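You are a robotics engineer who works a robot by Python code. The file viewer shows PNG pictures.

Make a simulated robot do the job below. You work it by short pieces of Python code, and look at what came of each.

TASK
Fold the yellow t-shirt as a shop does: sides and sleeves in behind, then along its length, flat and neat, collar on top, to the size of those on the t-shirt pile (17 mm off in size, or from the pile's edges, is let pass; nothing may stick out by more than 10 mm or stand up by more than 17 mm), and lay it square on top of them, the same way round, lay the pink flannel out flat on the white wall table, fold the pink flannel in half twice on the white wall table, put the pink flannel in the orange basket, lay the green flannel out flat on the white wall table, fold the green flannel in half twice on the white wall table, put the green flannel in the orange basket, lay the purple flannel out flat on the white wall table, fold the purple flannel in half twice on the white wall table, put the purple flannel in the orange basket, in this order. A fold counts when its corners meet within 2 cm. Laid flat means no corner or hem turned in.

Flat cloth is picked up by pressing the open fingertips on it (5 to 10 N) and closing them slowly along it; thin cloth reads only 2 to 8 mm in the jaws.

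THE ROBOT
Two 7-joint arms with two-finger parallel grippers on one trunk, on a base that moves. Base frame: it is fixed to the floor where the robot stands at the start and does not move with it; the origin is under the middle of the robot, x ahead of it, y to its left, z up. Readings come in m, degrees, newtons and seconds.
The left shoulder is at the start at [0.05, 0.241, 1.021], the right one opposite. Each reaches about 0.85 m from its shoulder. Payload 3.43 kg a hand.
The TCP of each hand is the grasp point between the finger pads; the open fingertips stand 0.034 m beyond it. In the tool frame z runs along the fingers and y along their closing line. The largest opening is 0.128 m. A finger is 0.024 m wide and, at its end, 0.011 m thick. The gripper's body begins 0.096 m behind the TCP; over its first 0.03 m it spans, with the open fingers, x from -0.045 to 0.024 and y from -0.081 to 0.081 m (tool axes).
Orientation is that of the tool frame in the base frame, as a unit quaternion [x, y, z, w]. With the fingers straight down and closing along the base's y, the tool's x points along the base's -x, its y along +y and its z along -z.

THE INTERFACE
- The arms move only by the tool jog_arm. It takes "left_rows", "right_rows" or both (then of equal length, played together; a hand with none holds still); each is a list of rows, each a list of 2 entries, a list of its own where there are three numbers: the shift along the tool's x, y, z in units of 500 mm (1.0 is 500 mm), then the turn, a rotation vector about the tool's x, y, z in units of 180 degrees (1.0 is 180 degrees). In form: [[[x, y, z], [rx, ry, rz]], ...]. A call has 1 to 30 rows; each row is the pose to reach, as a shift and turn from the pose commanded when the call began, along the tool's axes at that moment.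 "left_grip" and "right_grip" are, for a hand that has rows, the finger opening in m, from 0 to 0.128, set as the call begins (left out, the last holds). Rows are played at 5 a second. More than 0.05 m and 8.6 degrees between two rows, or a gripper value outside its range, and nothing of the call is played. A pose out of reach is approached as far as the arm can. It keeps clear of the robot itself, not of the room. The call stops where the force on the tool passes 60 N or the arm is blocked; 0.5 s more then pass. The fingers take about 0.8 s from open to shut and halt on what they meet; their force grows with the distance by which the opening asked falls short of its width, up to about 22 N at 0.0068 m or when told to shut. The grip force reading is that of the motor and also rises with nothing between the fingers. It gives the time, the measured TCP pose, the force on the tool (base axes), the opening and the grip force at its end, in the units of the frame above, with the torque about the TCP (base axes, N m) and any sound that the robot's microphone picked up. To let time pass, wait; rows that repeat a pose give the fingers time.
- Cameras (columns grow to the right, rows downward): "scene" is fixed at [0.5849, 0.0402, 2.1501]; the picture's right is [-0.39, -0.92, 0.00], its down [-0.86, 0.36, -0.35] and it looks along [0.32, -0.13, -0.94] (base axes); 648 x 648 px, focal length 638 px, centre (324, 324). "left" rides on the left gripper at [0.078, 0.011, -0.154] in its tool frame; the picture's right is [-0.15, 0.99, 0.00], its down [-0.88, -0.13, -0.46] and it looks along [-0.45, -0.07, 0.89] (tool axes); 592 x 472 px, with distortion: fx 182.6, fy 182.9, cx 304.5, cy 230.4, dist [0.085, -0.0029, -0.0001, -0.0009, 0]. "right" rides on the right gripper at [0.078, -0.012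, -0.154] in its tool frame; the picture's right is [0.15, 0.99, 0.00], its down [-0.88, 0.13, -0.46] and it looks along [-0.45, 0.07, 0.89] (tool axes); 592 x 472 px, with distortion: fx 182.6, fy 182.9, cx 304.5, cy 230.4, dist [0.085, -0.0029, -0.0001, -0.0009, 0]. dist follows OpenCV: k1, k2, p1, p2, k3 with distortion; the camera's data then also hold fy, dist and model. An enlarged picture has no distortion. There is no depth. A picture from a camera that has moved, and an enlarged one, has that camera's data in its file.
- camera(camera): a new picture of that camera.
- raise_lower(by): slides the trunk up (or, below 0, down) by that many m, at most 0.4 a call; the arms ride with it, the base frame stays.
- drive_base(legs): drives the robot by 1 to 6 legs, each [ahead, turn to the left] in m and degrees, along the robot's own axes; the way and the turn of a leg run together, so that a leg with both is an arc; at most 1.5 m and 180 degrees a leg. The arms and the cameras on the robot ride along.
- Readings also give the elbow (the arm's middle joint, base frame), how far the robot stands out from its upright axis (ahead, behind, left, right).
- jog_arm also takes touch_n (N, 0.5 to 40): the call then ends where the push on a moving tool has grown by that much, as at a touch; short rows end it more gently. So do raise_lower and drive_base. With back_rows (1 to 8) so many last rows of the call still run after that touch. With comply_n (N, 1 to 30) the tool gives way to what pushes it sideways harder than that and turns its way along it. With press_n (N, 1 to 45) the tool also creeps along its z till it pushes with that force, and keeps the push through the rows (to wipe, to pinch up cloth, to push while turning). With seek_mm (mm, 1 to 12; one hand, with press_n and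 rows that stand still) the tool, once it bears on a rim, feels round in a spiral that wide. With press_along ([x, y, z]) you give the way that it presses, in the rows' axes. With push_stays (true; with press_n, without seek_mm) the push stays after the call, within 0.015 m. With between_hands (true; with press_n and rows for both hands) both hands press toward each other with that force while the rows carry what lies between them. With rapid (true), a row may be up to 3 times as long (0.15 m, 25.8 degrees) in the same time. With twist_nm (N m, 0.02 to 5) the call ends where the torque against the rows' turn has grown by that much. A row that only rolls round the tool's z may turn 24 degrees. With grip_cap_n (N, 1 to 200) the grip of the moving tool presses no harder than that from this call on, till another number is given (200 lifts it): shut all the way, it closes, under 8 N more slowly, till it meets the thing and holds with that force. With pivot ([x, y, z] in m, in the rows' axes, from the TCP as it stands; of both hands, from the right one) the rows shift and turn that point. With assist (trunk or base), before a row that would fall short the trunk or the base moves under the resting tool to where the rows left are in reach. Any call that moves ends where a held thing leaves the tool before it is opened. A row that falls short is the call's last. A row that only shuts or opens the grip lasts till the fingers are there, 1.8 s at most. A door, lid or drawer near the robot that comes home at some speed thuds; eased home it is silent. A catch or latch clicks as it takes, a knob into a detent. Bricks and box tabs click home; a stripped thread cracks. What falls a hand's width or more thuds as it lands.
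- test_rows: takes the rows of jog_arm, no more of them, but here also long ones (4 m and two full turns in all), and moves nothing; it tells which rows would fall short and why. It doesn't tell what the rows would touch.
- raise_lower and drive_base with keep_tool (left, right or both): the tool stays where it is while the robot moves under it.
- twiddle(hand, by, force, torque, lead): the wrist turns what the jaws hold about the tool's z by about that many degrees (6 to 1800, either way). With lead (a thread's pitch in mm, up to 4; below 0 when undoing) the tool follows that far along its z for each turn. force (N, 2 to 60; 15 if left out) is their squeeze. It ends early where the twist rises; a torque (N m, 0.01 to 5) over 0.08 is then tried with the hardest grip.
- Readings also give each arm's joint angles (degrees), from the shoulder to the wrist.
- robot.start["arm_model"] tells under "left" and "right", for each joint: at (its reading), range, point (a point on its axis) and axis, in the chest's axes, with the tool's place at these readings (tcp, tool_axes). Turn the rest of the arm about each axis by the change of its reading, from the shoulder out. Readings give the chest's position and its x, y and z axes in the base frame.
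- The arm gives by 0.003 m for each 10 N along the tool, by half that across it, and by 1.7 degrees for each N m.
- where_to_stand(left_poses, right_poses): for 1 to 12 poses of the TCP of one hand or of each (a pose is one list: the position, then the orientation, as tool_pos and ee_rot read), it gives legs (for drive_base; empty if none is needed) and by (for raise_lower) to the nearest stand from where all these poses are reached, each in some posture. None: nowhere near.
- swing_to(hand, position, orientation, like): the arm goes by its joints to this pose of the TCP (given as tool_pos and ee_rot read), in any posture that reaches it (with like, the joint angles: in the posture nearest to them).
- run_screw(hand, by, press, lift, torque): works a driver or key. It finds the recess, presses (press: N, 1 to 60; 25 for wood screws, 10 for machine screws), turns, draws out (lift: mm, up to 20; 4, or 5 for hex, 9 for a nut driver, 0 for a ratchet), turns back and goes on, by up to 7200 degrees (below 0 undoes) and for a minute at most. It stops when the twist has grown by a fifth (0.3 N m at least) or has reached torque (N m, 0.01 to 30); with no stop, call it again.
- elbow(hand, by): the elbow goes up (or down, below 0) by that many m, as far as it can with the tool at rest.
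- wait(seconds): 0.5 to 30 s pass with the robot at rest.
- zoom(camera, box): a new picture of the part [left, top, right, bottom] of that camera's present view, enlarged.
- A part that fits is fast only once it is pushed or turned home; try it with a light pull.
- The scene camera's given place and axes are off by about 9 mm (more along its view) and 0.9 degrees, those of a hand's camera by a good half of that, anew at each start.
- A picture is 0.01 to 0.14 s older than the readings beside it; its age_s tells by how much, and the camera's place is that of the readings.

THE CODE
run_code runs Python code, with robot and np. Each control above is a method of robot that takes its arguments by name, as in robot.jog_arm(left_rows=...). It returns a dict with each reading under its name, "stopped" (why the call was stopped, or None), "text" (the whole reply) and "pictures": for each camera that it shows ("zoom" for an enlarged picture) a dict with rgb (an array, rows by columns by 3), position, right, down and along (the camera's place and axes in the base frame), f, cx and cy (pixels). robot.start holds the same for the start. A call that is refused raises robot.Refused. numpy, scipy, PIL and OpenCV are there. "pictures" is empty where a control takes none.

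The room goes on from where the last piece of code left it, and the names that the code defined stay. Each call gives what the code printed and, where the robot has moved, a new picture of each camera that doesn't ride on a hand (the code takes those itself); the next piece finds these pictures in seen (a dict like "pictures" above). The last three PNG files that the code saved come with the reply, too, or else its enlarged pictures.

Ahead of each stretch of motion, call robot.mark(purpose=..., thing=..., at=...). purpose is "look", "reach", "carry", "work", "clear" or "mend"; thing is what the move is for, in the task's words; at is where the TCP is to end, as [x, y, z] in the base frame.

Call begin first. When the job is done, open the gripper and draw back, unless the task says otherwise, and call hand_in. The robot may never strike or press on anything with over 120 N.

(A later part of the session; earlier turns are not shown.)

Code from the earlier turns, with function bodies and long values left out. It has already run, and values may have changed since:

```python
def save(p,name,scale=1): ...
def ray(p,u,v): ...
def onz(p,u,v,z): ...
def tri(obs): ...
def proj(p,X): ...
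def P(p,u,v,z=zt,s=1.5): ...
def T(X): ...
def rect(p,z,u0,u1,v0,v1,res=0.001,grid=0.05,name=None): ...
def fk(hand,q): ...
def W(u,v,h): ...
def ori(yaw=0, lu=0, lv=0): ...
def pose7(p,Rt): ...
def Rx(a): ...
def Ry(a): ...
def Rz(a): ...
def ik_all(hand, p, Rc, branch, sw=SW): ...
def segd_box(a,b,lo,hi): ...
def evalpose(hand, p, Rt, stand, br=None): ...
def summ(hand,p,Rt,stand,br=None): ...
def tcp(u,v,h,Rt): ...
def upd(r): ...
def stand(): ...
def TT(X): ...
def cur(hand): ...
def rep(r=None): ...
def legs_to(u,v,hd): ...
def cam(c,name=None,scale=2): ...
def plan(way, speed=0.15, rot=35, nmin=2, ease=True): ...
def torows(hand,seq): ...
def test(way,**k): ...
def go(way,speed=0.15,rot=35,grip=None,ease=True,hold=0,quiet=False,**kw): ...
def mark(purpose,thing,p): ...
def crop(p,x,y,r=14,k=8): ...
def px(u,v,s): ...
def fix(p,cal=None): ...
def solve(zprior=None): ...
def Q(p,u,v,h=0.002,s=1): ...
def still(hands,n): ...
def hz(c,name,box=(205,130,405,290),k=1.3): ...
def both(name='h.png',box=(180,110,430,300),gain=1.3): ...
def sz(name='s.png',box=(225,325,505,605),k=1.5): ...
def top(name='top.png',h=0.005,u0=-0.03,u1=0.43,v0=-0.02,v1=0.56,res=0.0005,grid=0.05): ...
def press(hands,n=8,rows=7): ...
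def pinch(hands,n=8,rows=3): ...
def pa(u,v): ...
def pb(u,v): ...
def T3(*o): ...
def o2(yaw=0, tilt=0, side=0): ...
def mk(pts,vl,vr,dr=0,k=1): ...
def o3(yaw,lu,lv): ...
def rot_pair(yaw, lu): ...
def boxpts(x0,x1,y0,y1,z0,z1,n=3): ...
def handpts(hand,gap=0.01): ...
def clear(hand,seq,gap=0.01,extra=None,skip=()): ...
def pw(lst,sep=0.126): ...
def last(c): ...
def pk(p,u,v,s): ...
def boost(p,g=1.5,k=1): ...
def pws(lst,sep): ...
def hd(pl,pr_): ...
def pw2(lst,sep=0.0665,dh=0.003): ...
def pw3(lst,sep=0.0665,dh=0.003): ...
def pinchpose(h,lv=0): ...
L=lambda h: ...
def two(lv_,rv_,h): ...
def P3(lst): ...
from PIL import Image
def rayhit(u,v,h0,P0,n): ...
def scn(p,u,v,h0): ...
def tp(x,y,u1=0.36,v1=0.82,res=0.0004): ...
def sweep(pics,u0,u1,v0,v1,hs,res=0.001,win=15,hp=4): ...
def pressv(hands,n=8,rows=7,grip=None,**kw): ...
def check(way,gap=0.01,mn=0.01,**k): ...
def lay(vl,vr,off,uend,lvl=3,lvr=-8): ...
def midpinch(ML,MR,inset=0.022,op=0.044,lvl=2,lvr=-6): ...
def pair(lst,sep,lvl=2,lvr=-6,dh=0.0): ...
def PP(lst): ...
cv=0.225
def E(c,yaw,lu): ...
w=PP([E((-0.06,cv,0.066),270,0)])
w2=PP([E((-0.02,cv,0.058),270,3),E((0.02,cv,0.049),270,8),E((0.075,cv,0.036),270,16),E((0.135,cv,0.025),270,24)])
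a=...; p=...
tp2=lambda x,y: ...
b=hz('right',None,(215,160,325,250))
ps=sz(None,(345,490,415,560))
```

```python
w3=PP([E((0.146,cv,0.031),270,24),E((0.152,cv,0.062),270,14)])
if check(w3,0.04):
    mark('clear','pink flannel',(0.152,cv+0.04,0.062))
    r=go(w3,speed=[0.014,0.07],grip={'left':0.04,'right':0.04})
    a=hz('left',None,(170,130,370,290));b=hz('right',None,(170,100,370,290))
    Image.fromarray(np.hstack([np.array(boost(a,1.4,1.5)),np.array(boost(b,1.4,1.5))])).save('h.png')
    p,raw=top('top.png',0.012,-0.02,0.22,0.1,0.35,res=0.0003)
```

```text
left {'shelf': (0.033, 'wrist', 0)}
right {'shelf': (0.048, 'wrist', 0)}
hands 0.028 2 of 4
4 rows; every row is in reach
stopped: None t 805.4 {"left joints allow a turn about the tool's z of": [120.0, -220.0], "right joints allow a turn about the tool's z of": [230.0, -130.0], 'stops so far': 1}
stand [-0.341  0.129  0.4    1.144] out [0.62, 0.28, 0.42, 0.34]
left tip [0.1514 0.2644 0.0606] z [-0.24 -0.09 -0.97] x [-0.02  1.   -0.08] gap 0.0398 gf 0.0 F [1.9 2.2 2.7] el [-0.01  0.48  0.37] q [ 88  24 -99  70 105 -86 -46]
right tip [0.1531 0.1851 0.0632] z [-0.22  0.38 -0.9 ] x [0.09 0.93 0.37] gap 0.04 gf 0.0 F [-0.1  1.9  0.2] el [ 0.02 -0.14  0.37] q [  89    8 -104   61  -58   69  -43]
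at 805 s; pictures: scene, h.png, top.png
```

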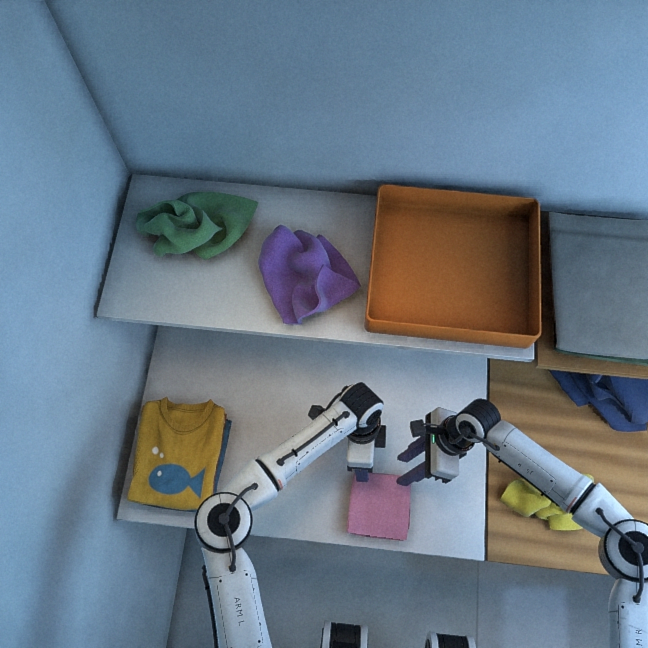

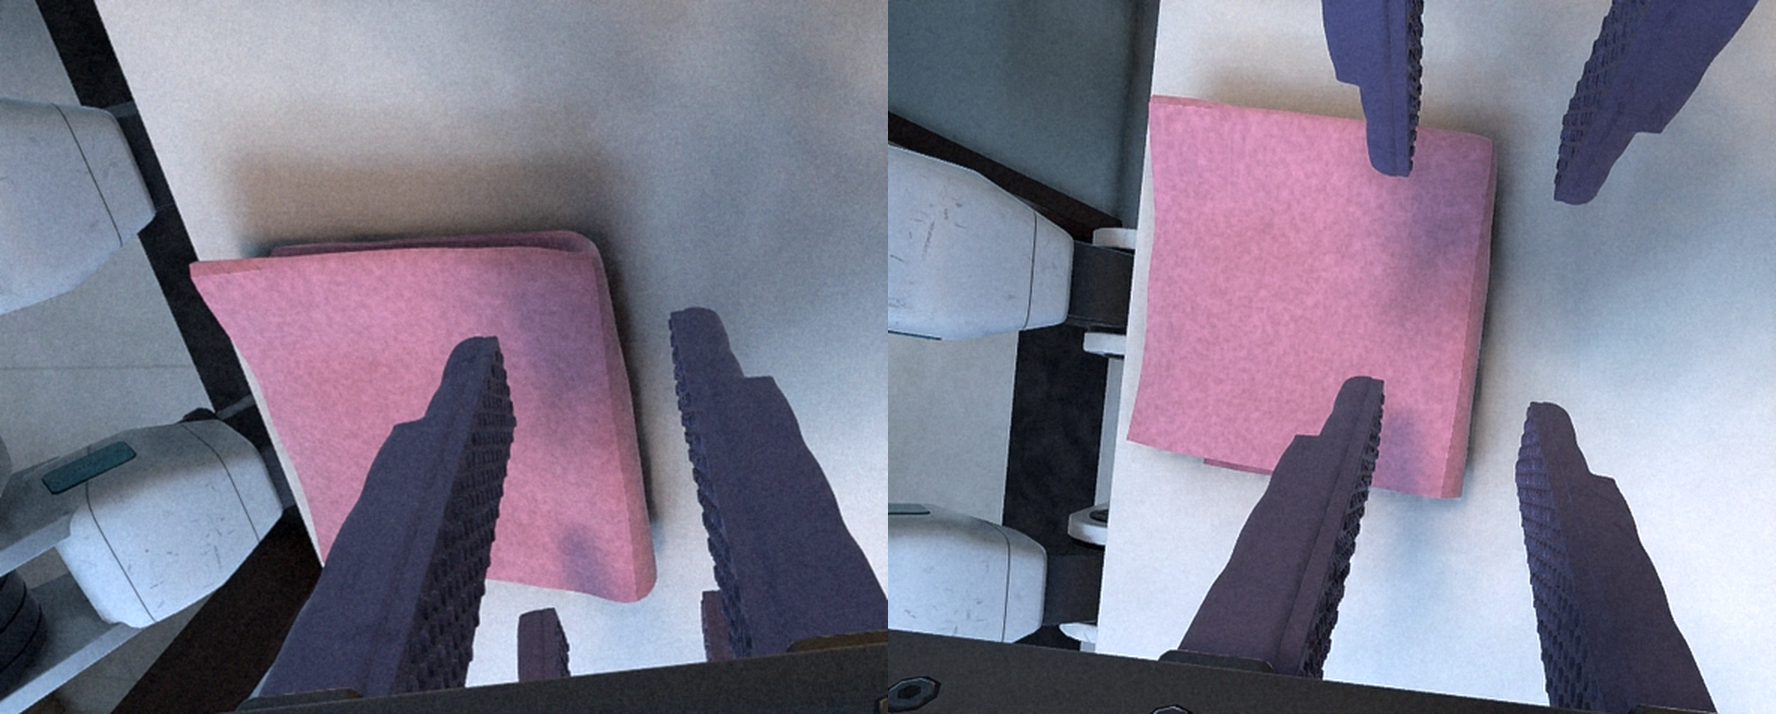

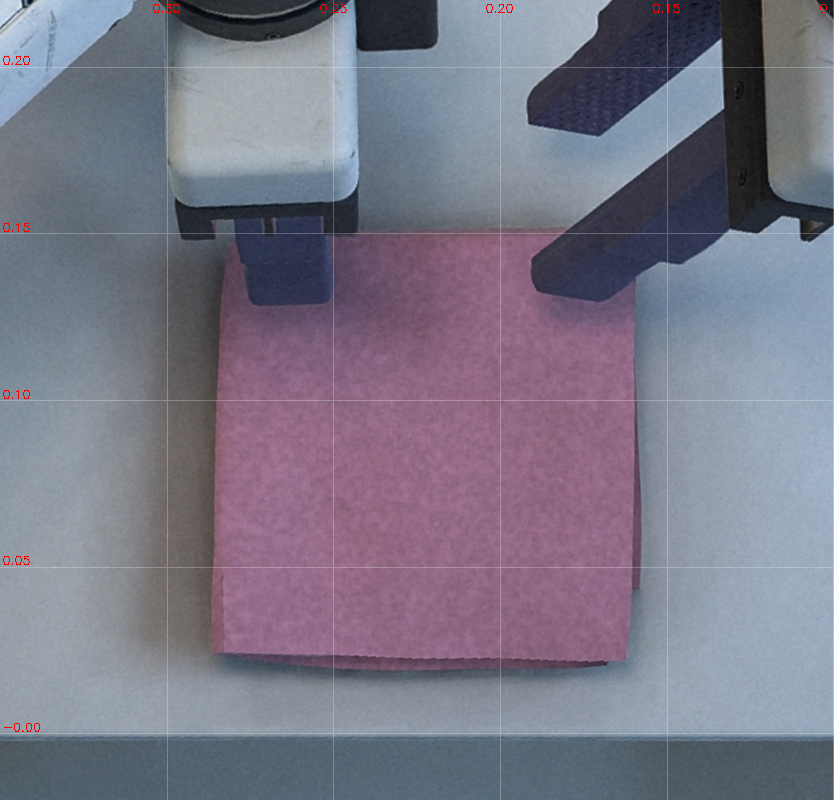

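```python
def E2(c,lu=0,sep=0.088): return (c,270,lu,sep,-4,20,0.003)
wp=PP([E2((0.126,0.222,0.052),3),E2((0.128,0.222,0.034)),E2((0.139,0.222,0.02))])
if check(wp,0.004):
    mark('work','pink flannel',(0.139,0.266,0.016))
    r=go(wp,speed=[0.04,0.04,0.03],grip={'left':0.004,'right':0.004},quiet=True)
    r=press(['left','right'],9,5)
    r=go(PP([E2((0.139,0.222,0.04)),E2((0.11,0.222,0.065))]),speed=0.1,quiet=True)
    a=hz('left',None,(190,130,390,290));b=hz('right',None,(190,110,390,300))
    Image.fromarray(np.hstack([np.array(boost(a,1.4,1.5)),np.array(boost(b,1.4,1.5))])).save('h.png')
    p,raw=top('top.png',0.012,-0.02,0.22,0.1,0.35,res=0.0003)
```

```text
left {}
right {}
hands 0.026 3 of 5
5 rows; every row is in reach
stopped: None t 809.4 {'left_mean force': [1.86, 1.7, 6.63], 'right_mean force': [0.0, 0.59, 6.84], "left joints allow a turn about the tool's z of": [140.0, -200.0], "right joints allow a turn about the tool's z of": [220.0, -140.0], 'stops so far': 1}
stand [-0.341  0.129  0.4    1.144] out [0.55, 0.28, 0.46, 0.36]
left tip [0.1391 0.2657 0.0157] z [ 0.   -0.07 -1.  ] x [-0.    1.   -0.07] gap 0.0038 gf 0.2 F [1.  2.4 8.9] el [-0.03  0.52  0.36] q [  86   33 -102   91   88  -72  -31]
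right tip [0.1404 0.1804 0.0185] z [ 0.    0.34 -0.94] x [0.   0.94 0.34] gap 0.004 gf 0.2 F [-0.4  0.5  8.4] el [ 0.02 -0.16  0.38] q [  91   13 -113   81  -75   50  -28]
at 811 s; pictures: scene, h.png, top.png
```

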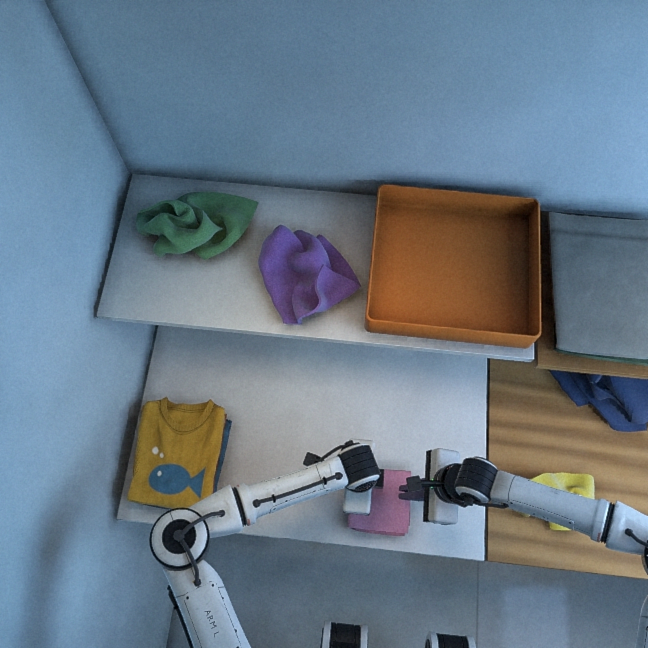

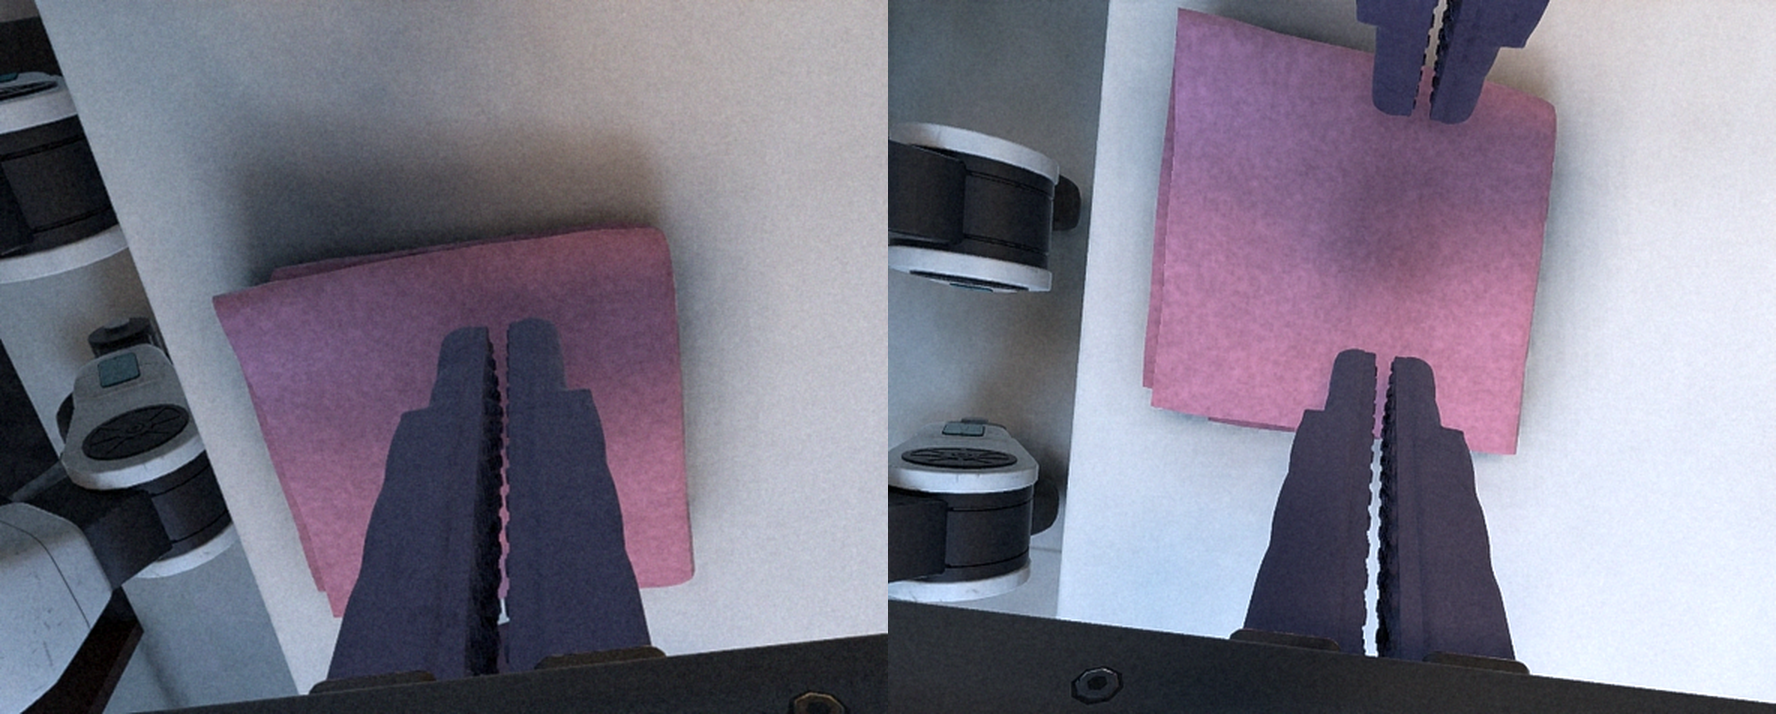

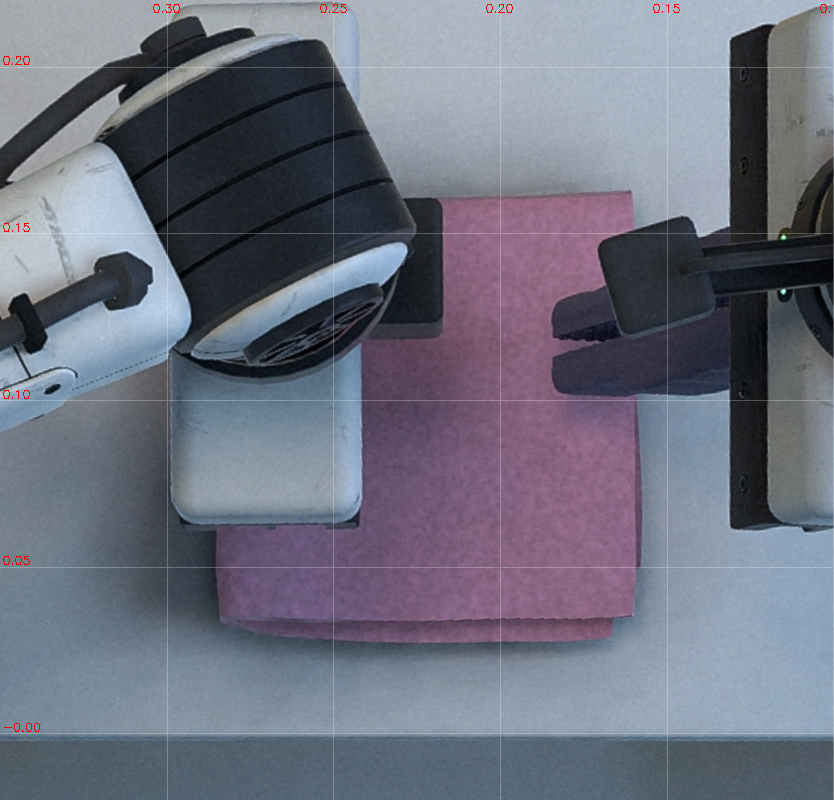

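```python
print('nose R',Q(b,1515-888,453,0.012,1.5),'top R',Q(b,1152-888,405,0.018,1.5),'2nd',Q(b,1143-888,386,0.012,1.5),'bot',Q(b,1209-888,420,0.006,1.5))
print('top L',T3(pk(a,214,297,1.5),pk(b,1179-888,9,1.5)),'bot L',Q(a,274,270,0.007,1.5))
Rn=ori(-90,12,-5)
way={'right':[((0.149,0.178,0.04),Rn),((0.149,0.178,0.0105),Rn)],'left':[((0.07,0.28,0.06),ori(270,-6,10)),((0.052,0.275,0.055),ori(270,-6,10))]}
print(check(way,0.036))
```

```text
nose R [0.1633 0.1619 0.012 ] top R [0.0329 0.1621 0.018 ] 2nd [0.0275 0.1678 0.012 ] bot [0.0506 0.1582 0.006 ]
top L (array([0.0337, 0.2852, 0.0333]), [0.0003, 0.0003]) bot L [0.0431 0.2822 0.007 ]
right {}
left {}
hands 0.015 2 of 6
6 rows; every row is in reach
*** NOT OK
False
at 811 s; pictures: scene
```

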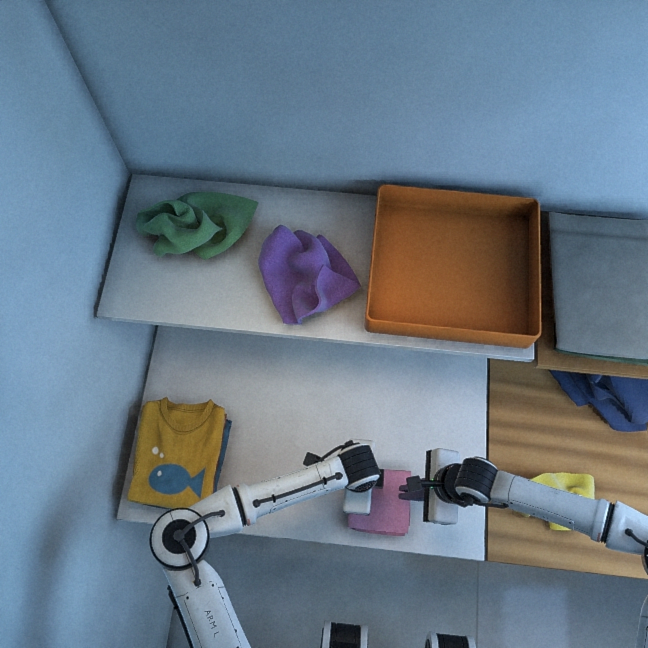

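```python
way={'right':[((0.149,0.178,0.04),Rn),((0.149,0.178,0.0105),Rn)],'left':[((0.065,0.30,0.06),ori(270,-6,14)),((0.055,0.295,0.055),ori(270,-6,14))]}
if check(way,0.036):
    mark('mend','pink flannel',(0.149,0.178,0.0105))
    r=go(way,speed=[0.08,0.04],grip={'right':0.036})
    b=hz('right',None,(170,130,370,290));boost(b,1.3,1.6).save('r0.png')
    r=go({'right':[((0.150,0.178,0.0125),Rn)]},speed=0.004,grip={'right':0.0},hold=2)
    b=hz('right',None,(170,130,370,290));boost(b,1.3,1.6).save('r.png')
    p,raw=top('top.png',0.012,-0.02,0.22,0.1,0.35,res=0.0003)
```

```text
right {}
left {}
hands 0.029 0 of 6
6 rows; every row is in reach
stopped: None t 813.5 {"left joints allow a turn about the tool's z of": [140.0, -200.0], "right joints allow a turn about the tool's z of": [220.0, -130.0], 'stops so far': 1}
stand [-0.341  0.129  0.4    1.144] out [0.6, 0.28, 0.55, 0.3]
left tip [0.0551 0.2956 0.0545] z [ 0.09 -0.24 -0.97] x [ 0.03  0.97 -0.24] gap 0.0036 gf 0.0 F [2.4 2.3 2.3] el [-0.11  0.62  0.37] q [  87   57 -101  122   82  -64  -26]
right tip [0.1487 0.178  0.0121] z [-0.21  0.09 -0.97] x [0.02 1.   0.09] gap 0.0358 gf 0.8 F [0.5 2.2 3.2] el [ 0.01 -0.06  0.36] q [  87   -5 -112   48  -65   76  -41]
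stopped: None t 815.2 {'left_mean force': [3.12, 0.93, 2.53], 'right_mean force': [1.13, 0.05, 8.53], "right joints allow a turn about the tool's z of": [220.0, -130.0], 'stops so far': 1}
stand [-0.341  0.129  0.4    1.144] out [0.6, 0.28, 0.55, 0.3]
left tip [0.0549 0.2954 0.0548] z [ 0.09 -0.24 -0.97] x [ 0.03  0.97 -0.24] gap 0.0036 gf 0.0 F [2.2 2.4 2.5] el [-0.11  0.62  0.37] q [  87   57 -101  122   82  -64  -26]
right tip [0.1498 0.1785 0.0152] z [-0.21  0.09 -0.97] x [0.02 1.   0.09] gap 0.0095 gf 22.1 F [1.  0.4 8.3] el [ 0.01 -0.06  0.36] q [  87   -6 -111   47  -64   76  -41]
at 815 s; pictures: scene, r0.png, r.png, top.png
```

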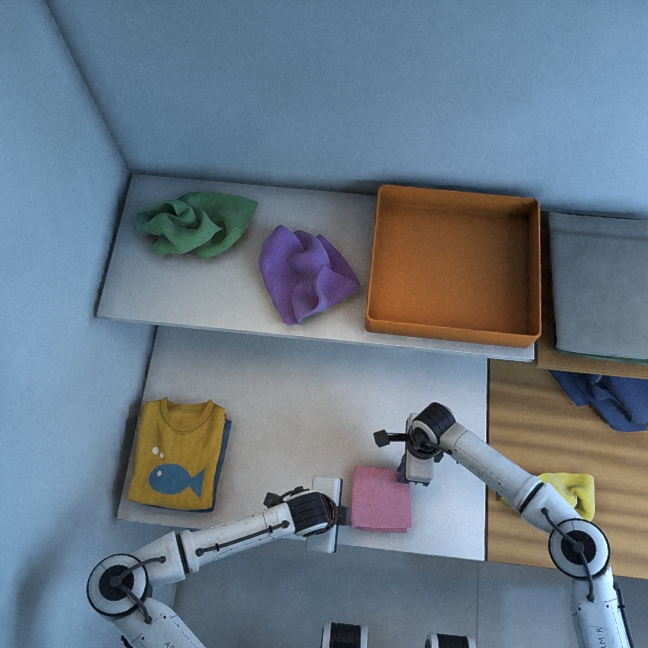

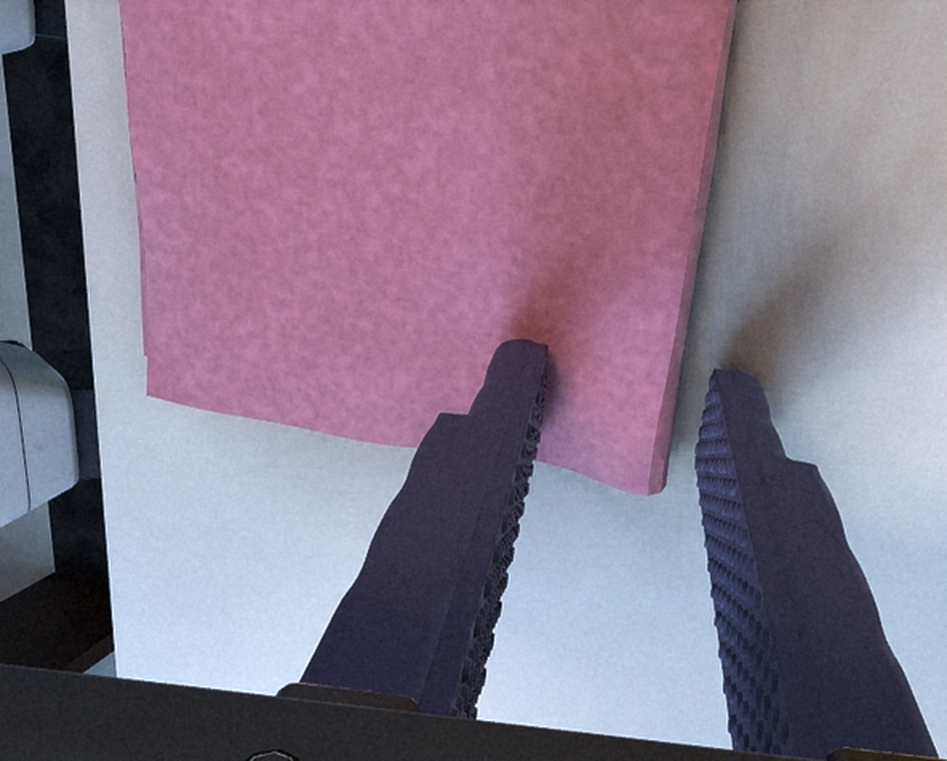

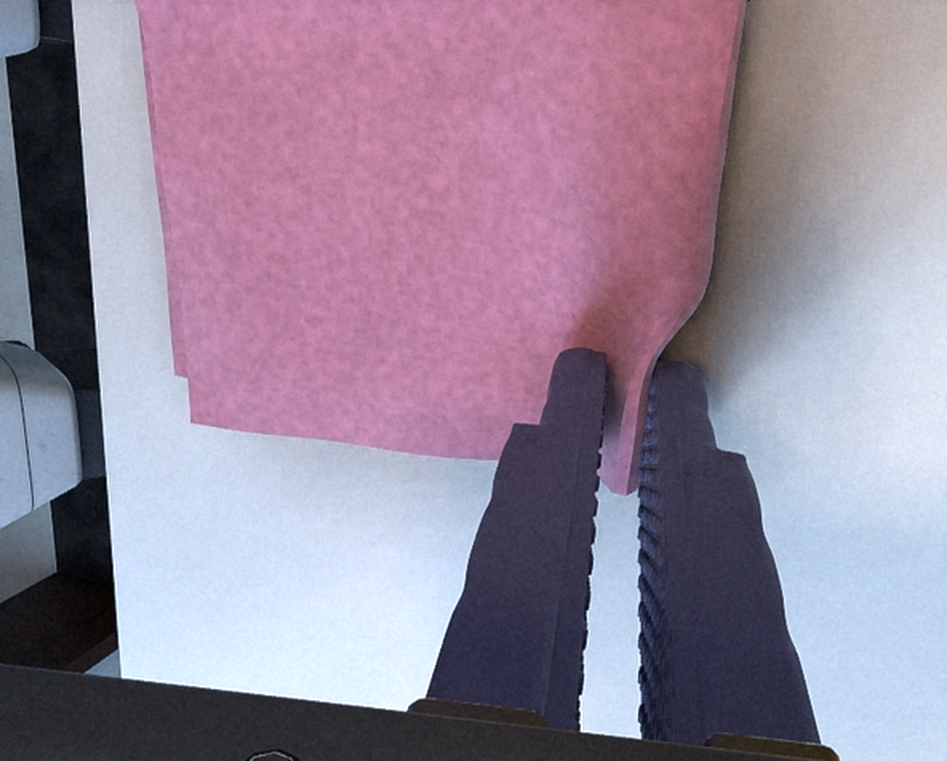

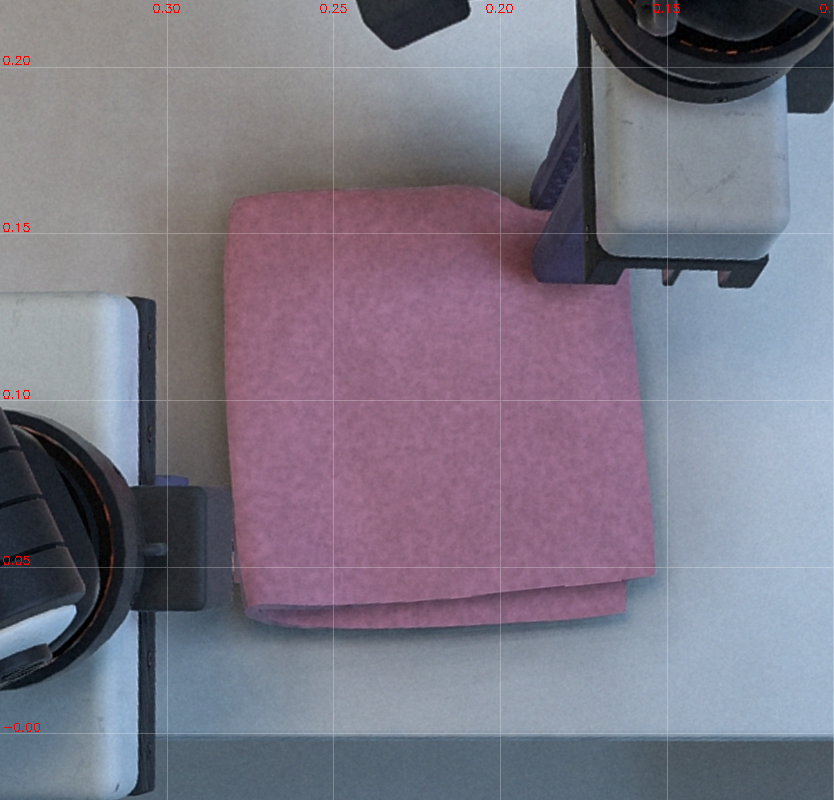

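```python
Rn2=ori(-90,21,-5)
w={'right':[((0.152,0.178,0.020),Rn2)]}
print(test(w))
r=go(w,speed=0.03,rot=25,quiet=True)
r=go({'right':[((0.158,0.178,0.026),Rn2),((0.155,0.177,0.052),ori(-90,10,-8))]},speed=[0.012,0.07],grip={'right':0.032},quiet=True)
Rp=ori(-90,0,-8);Lp=ori(270,0,10)
way={'right':[((0.136,0.176,0.045),Rp),((0.137,0.176,0.03),Rp),((0.149,0.176,0.017),Rp)],
     'left':[((0.056,0.275,0.052),Lp),((0.055,0.268,0.035),Lp),((0.054,0.268,0.019),Lp)]}
if check(way,0.004):
    mark('work','pink flannel',(0.149,0.176,0.015))
    r=go(way,speed=[0.04,0.04,0.03],grip={'right':0.004},quiet=True)
    r=press(['left','right'],9,5)
    r=go({'right':[((0.149,0.176,0.04),Rp),((0.125,0.165,0.07),ori(-90,0,-12))],'left':[((0.054,0.27,0.04),Lp),((0.05,0.31,0.075),ori(270,-4,16))]},speed=0.1,quiet=True)
    a=hz('left',None,(240,170,420,300));b=hz('right',None,(190,110,390,300))
    Image.fromarray(np.hstack([np.array(boost(a,1.4,1.5)),np.array(boost(b,1.4,1.5))])).save('h.png')
    p,raw=top('top.png',0.012,-0.02,0.22,0.1,0.35,res=0.0003)
```

```text
4 rows; every row is in reach
True
right {}
left {}
hands 0.005 6 of 7
7 rows; every row is in reach
*** NOT OK
at 818 s; pictures: scene
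```

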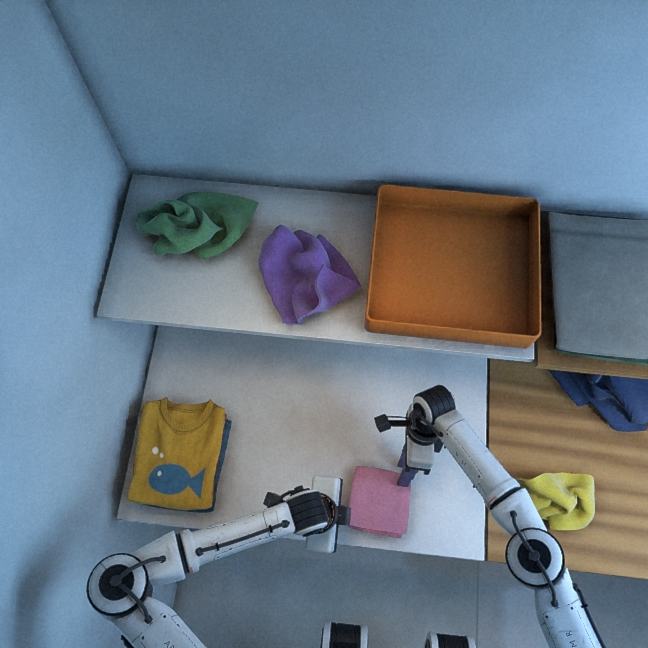

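```python
a=hz('left',None,(240,170,420,300));b=hz('right',None,(170,110,370,300))
Image.fromarray(np.hstack([np.array(boost(a,1.4,1.5)),np.array(boost(b,1.4,1.5))])).save('h.png')
p,raw=top('top.png',0.012,-0.02,0.22,0.1,0.35,res=0.0003)
```

```text
at 818 s; pictures: h.png, top.png
```

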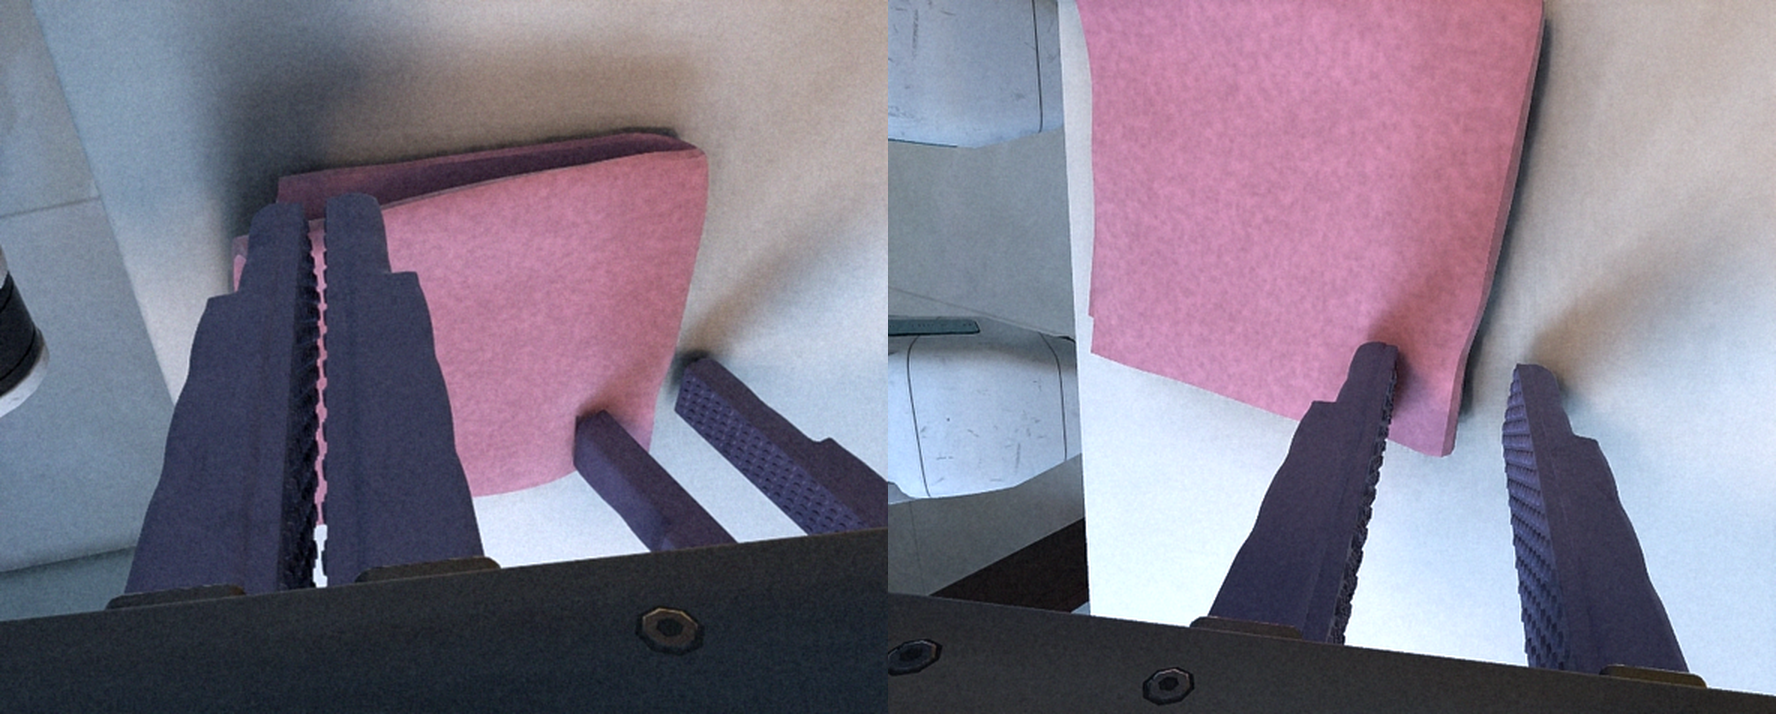

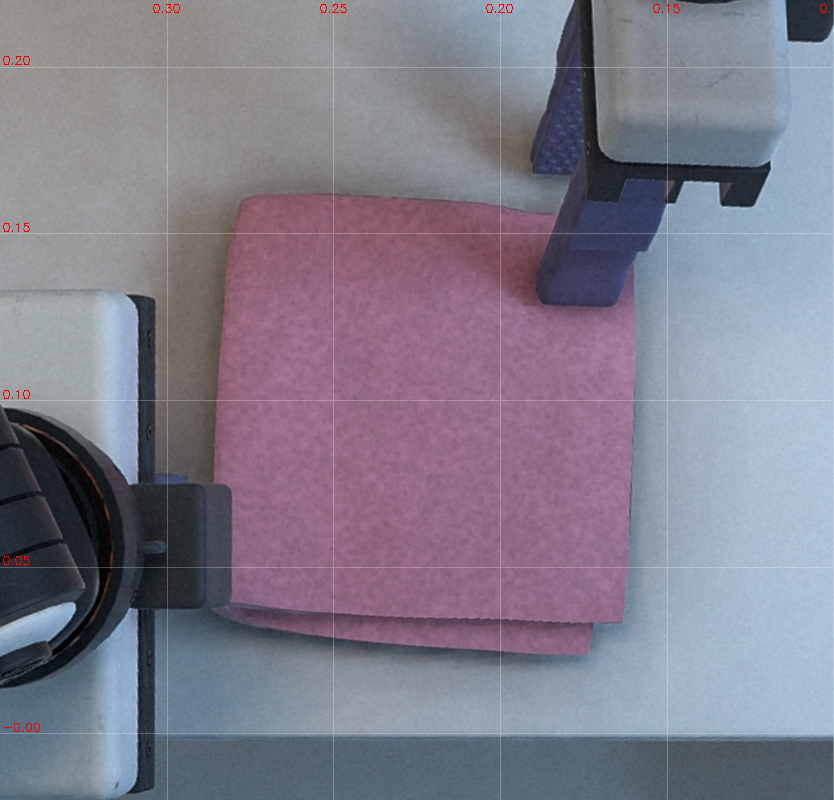

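```python
print(r['text'][:900]);rep(r)
```

```text
t: 817.9
left_tool_pos: [0.6731, -0.0275, 0.845]
left_ee_rot: [0.859, 0.495, -0.081, 0.104]
left_contact_force: [2.2, 1.7, 2.9]
left_moment: [0.1, 0.72, -0.21]
left_finger_gap: 0.0036
left_grasp_force: 0.1
left_joint angles: [87.4, 56.7, -101.3, 121.6, 82.5, -64.2, -25.8]
left_elbow: [0.685, 0.328, 1.131]
right_tool_pos: [0.7076, -0.1944, 0.8049]
right_ee_rot: [0.853, 0.492, -0.05, -0.168]
right_contact_force: [-0.2, 2.1, 0.9]
right_moment: [-0.52, -0.33, 0.11]
right_finger_gap: 0.0322
right_grasp_force: 0.0
right_joint angles: [81.2, -16.6, -109.7, 19.3, -61.0, 89.6, -54.8]
right_elbow: [0.474, -0.267, 1.092]
right hand out of reach, approached as far as the arm can: row 3 (row 3: the arm is stretched; short by 0.005 m and 0.0 degrees)
right joints allow a turn about the tool's z of: [0.0, -110.0]
trunk travel left (down, up): [-0.315, 0.086]
robot x, y, heading: [0.2449, 0.0112, -28.8]
stopped: None t 817.9 {'right hand out of reach, approached as far as the arm can': 'row 3 (row 3: the arm is stretched; short by 0.005 m and 0.0 degrees)', "right joints allow a turn about the tool's z of": [0.0, -110.0], 'stops so far': 1}
stand [-0.341  0.129  0.4    1.144] out [0.64, 0.28, 0.55, 0.3]
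left tip [0.0552 0.2955 0.0546] z [ 0.09 -0.24 -0.97] x [ 0.03  0.97 -0.24] gap 0.0036 gf 0.1 F [1.1 2.6 2.9] el [-0.11  0.62  0.37] q [  87   57 -101  122   82  -64  -26]
right tip [0.1521 0.1778 0.0155] z [-0.33  0.08 -0.94] x [0.03 1.   0.08] gap 0.0322 gf 0.0 F [-1.2  1.7  0.9] el [-0.   -0.    0.33] q [  81  -17 -110   19  -61   90  -55]
at 818 s; pictures: none, as the robot has not moved
```

```python
_go0=go
def go(way,**k):
    r=_go0(way,**k)
    if 'out of reach' in r['text']: print('!!! SHORT:',[l for l in r['text'].split('\n') if 'out of reach' in l])
    return r
Rp=ori(-90,2,-17);Lp=ori(270,-6,10)
w0={'right':[((0.15,0.178,0.03),ori(-90,10,-8)),((0.138,0.178,0.052),Rp)],'left':[((0.055,0.29,0.055),ori(270,-6,13)),((0.056,0.28,0.055),Lp)]}
if check(w0,0.032):
    r=go(w0,speed=0.07,quiet=True)
    way={'right':[((0.134,0.180,0.046),Rp),((0.134,0.180,0.032),Rp),((0.143,0.180,0.020),Rp)],
     'left':[((0.056,0.272,0.052),Lp),((0.055,0.270,0.036),Lp),((0.054,0.270,0.020),Lp)]}
    if check(way,0.004):
        mark('work','pink flannel',(0.143,0.18,0.016))
        r=go(way,speed=[0.025,0.04,0.03],grip={'right':0.004},quiet=True)
        r=press(['left','right'],9,5)
        r=go({'right':[((0.143,0.178,0.042),Rp),((0.12,0.16,0.07),ori(-90,0,-17))],'left':[((0.054,0.272,0.042),Lp),((0.05,0.32,0.075),ori(270,-4,16))]},speed=0.1,quiet=True)
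        a=hz('left',None,(240,170,420,300));b=hz('right',None,(190,110,390,300))
        Image.fromarray(np.hstack([np.array(boost(a,1.4,1.5)),np.array(boost(b,1.4,1.5))])).save('h.png')
        p,raw=top('top.png',0.012,-0.02,0.22,0.1,0.35,res=0.0003)
```

```text
right {}
left {}
hands 0.04 3 of 6
6 rows; every row is in reach
right {}
left {}
hands 0.033 2 of 4
4 rows; every row is in reach
stopped: None t 823.1 {'left_mean force': [3.23, 0.92, 4.44], 'right_mean force': [-0.28, 0.44, 4.71], "left joints allow a turn about the tool's z of": [160.0, -190.0], "right joints allow a turn about the tool's z of": [220.0, -140.0], 'stops so far': 1}
stand [-0.341  0.129  0.4    1.144] out [0.56, 0.28, 0.52, 0.34]
left tip [0.0542 0.2693 0.0166] z [ 0.1  -0.17 -0.98] x [ 0.02  0.98 -0.17] gap 0.0036 gf 0.1 F [2.9 2.6 5.3] el [-0.08  0.59  0.36] q [  83   48 -104  119   74  -65  -17]
right tip [0.1435 0.1817 0.0154] z [-0.04  0.29 -0.96] x [0.01 0.96 0.29] gap 0.004 gf 0.0 F [-0.7 -0.5  8.9] el [ 0.02 -0.14  0.38] q [  90   10 -112   75  -73   55  -30]
at 825 s; pictures: scene, h.png, top.png
```

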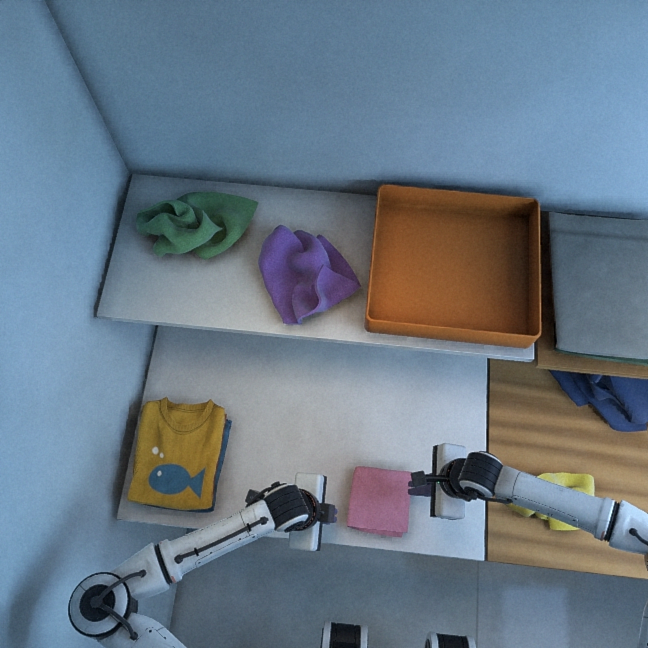

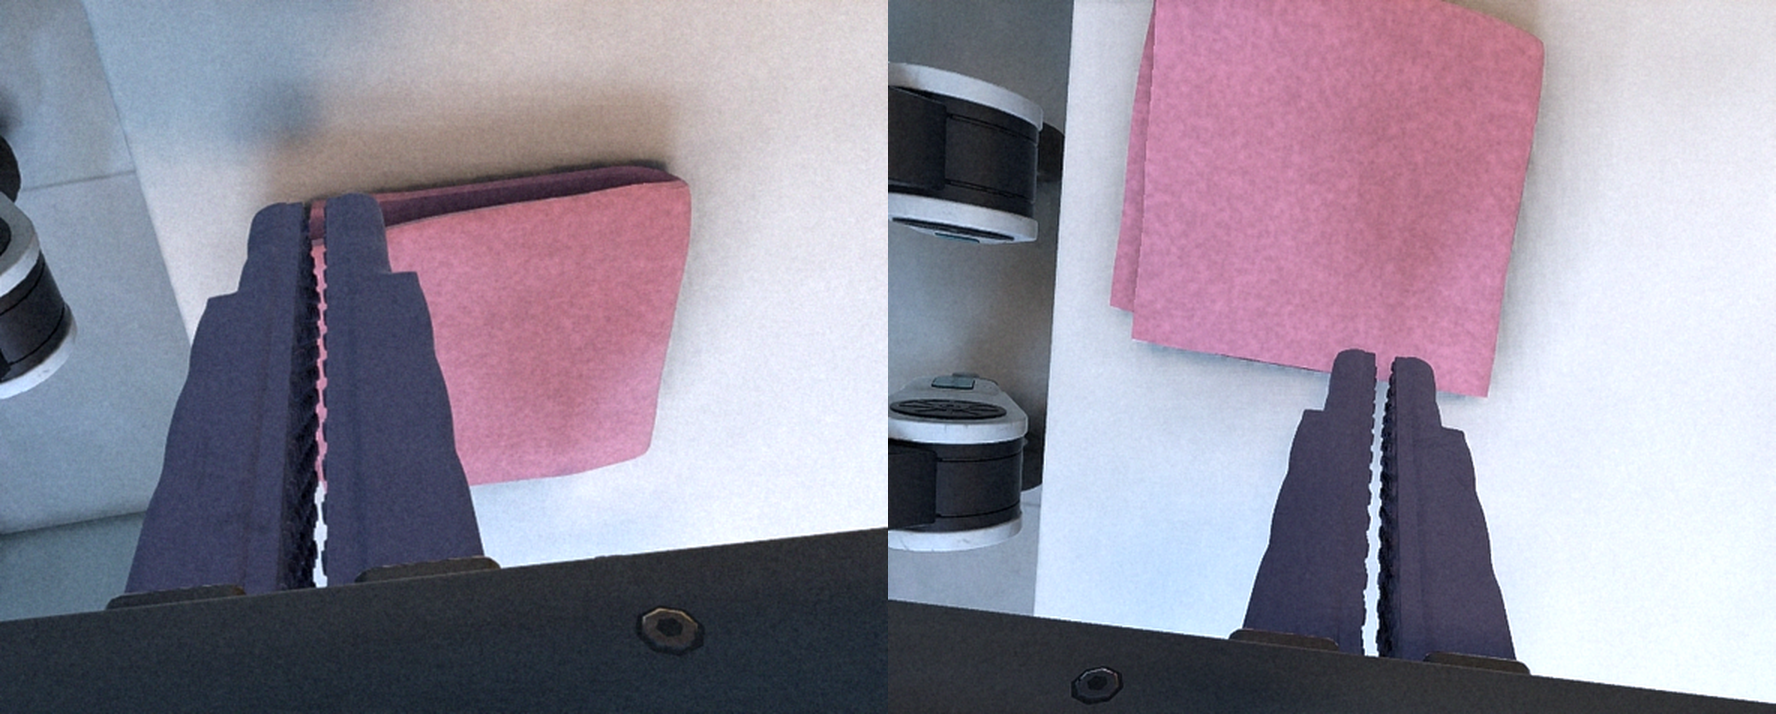

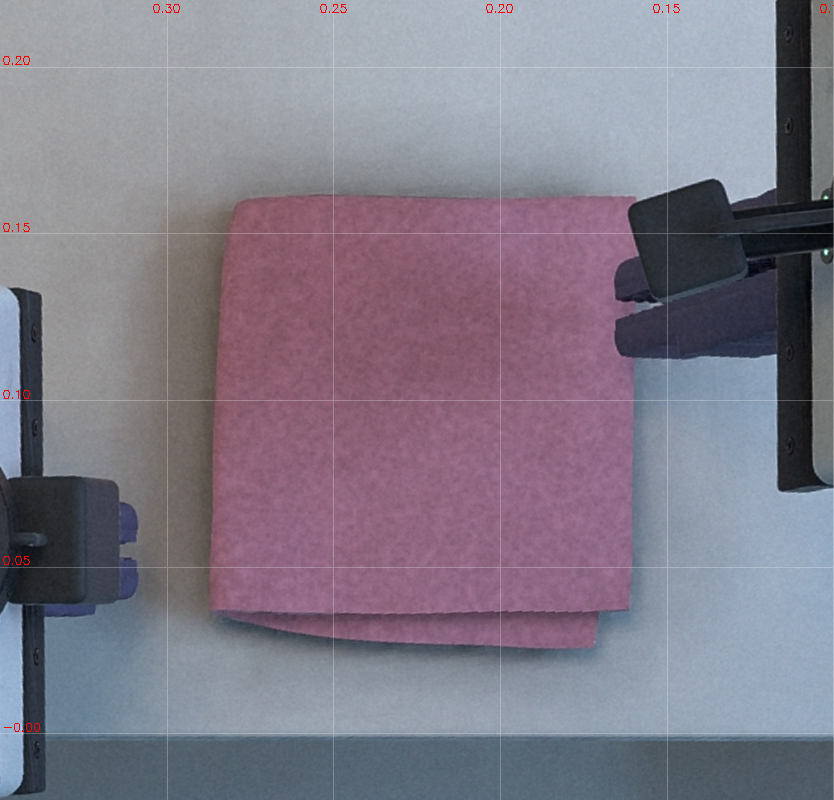

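```python
way={'right':[((0.065,0.105,0.05),ori(-90,0,-58))]}
if check(way,0.004):
    mark('look','pink flannel',(0.065,0.105,0.05))
    r=go(way,speed=0.12,rot=40,quiet=True)
    b=hz('right',None,(215,140,345,235));boost(b,1.3,2.5).save('r.png')
```

```text
right {}
hands 0.128 0 of 8
8 rows; every row is in reach
at 827 s; pictures: scene, r.png
```

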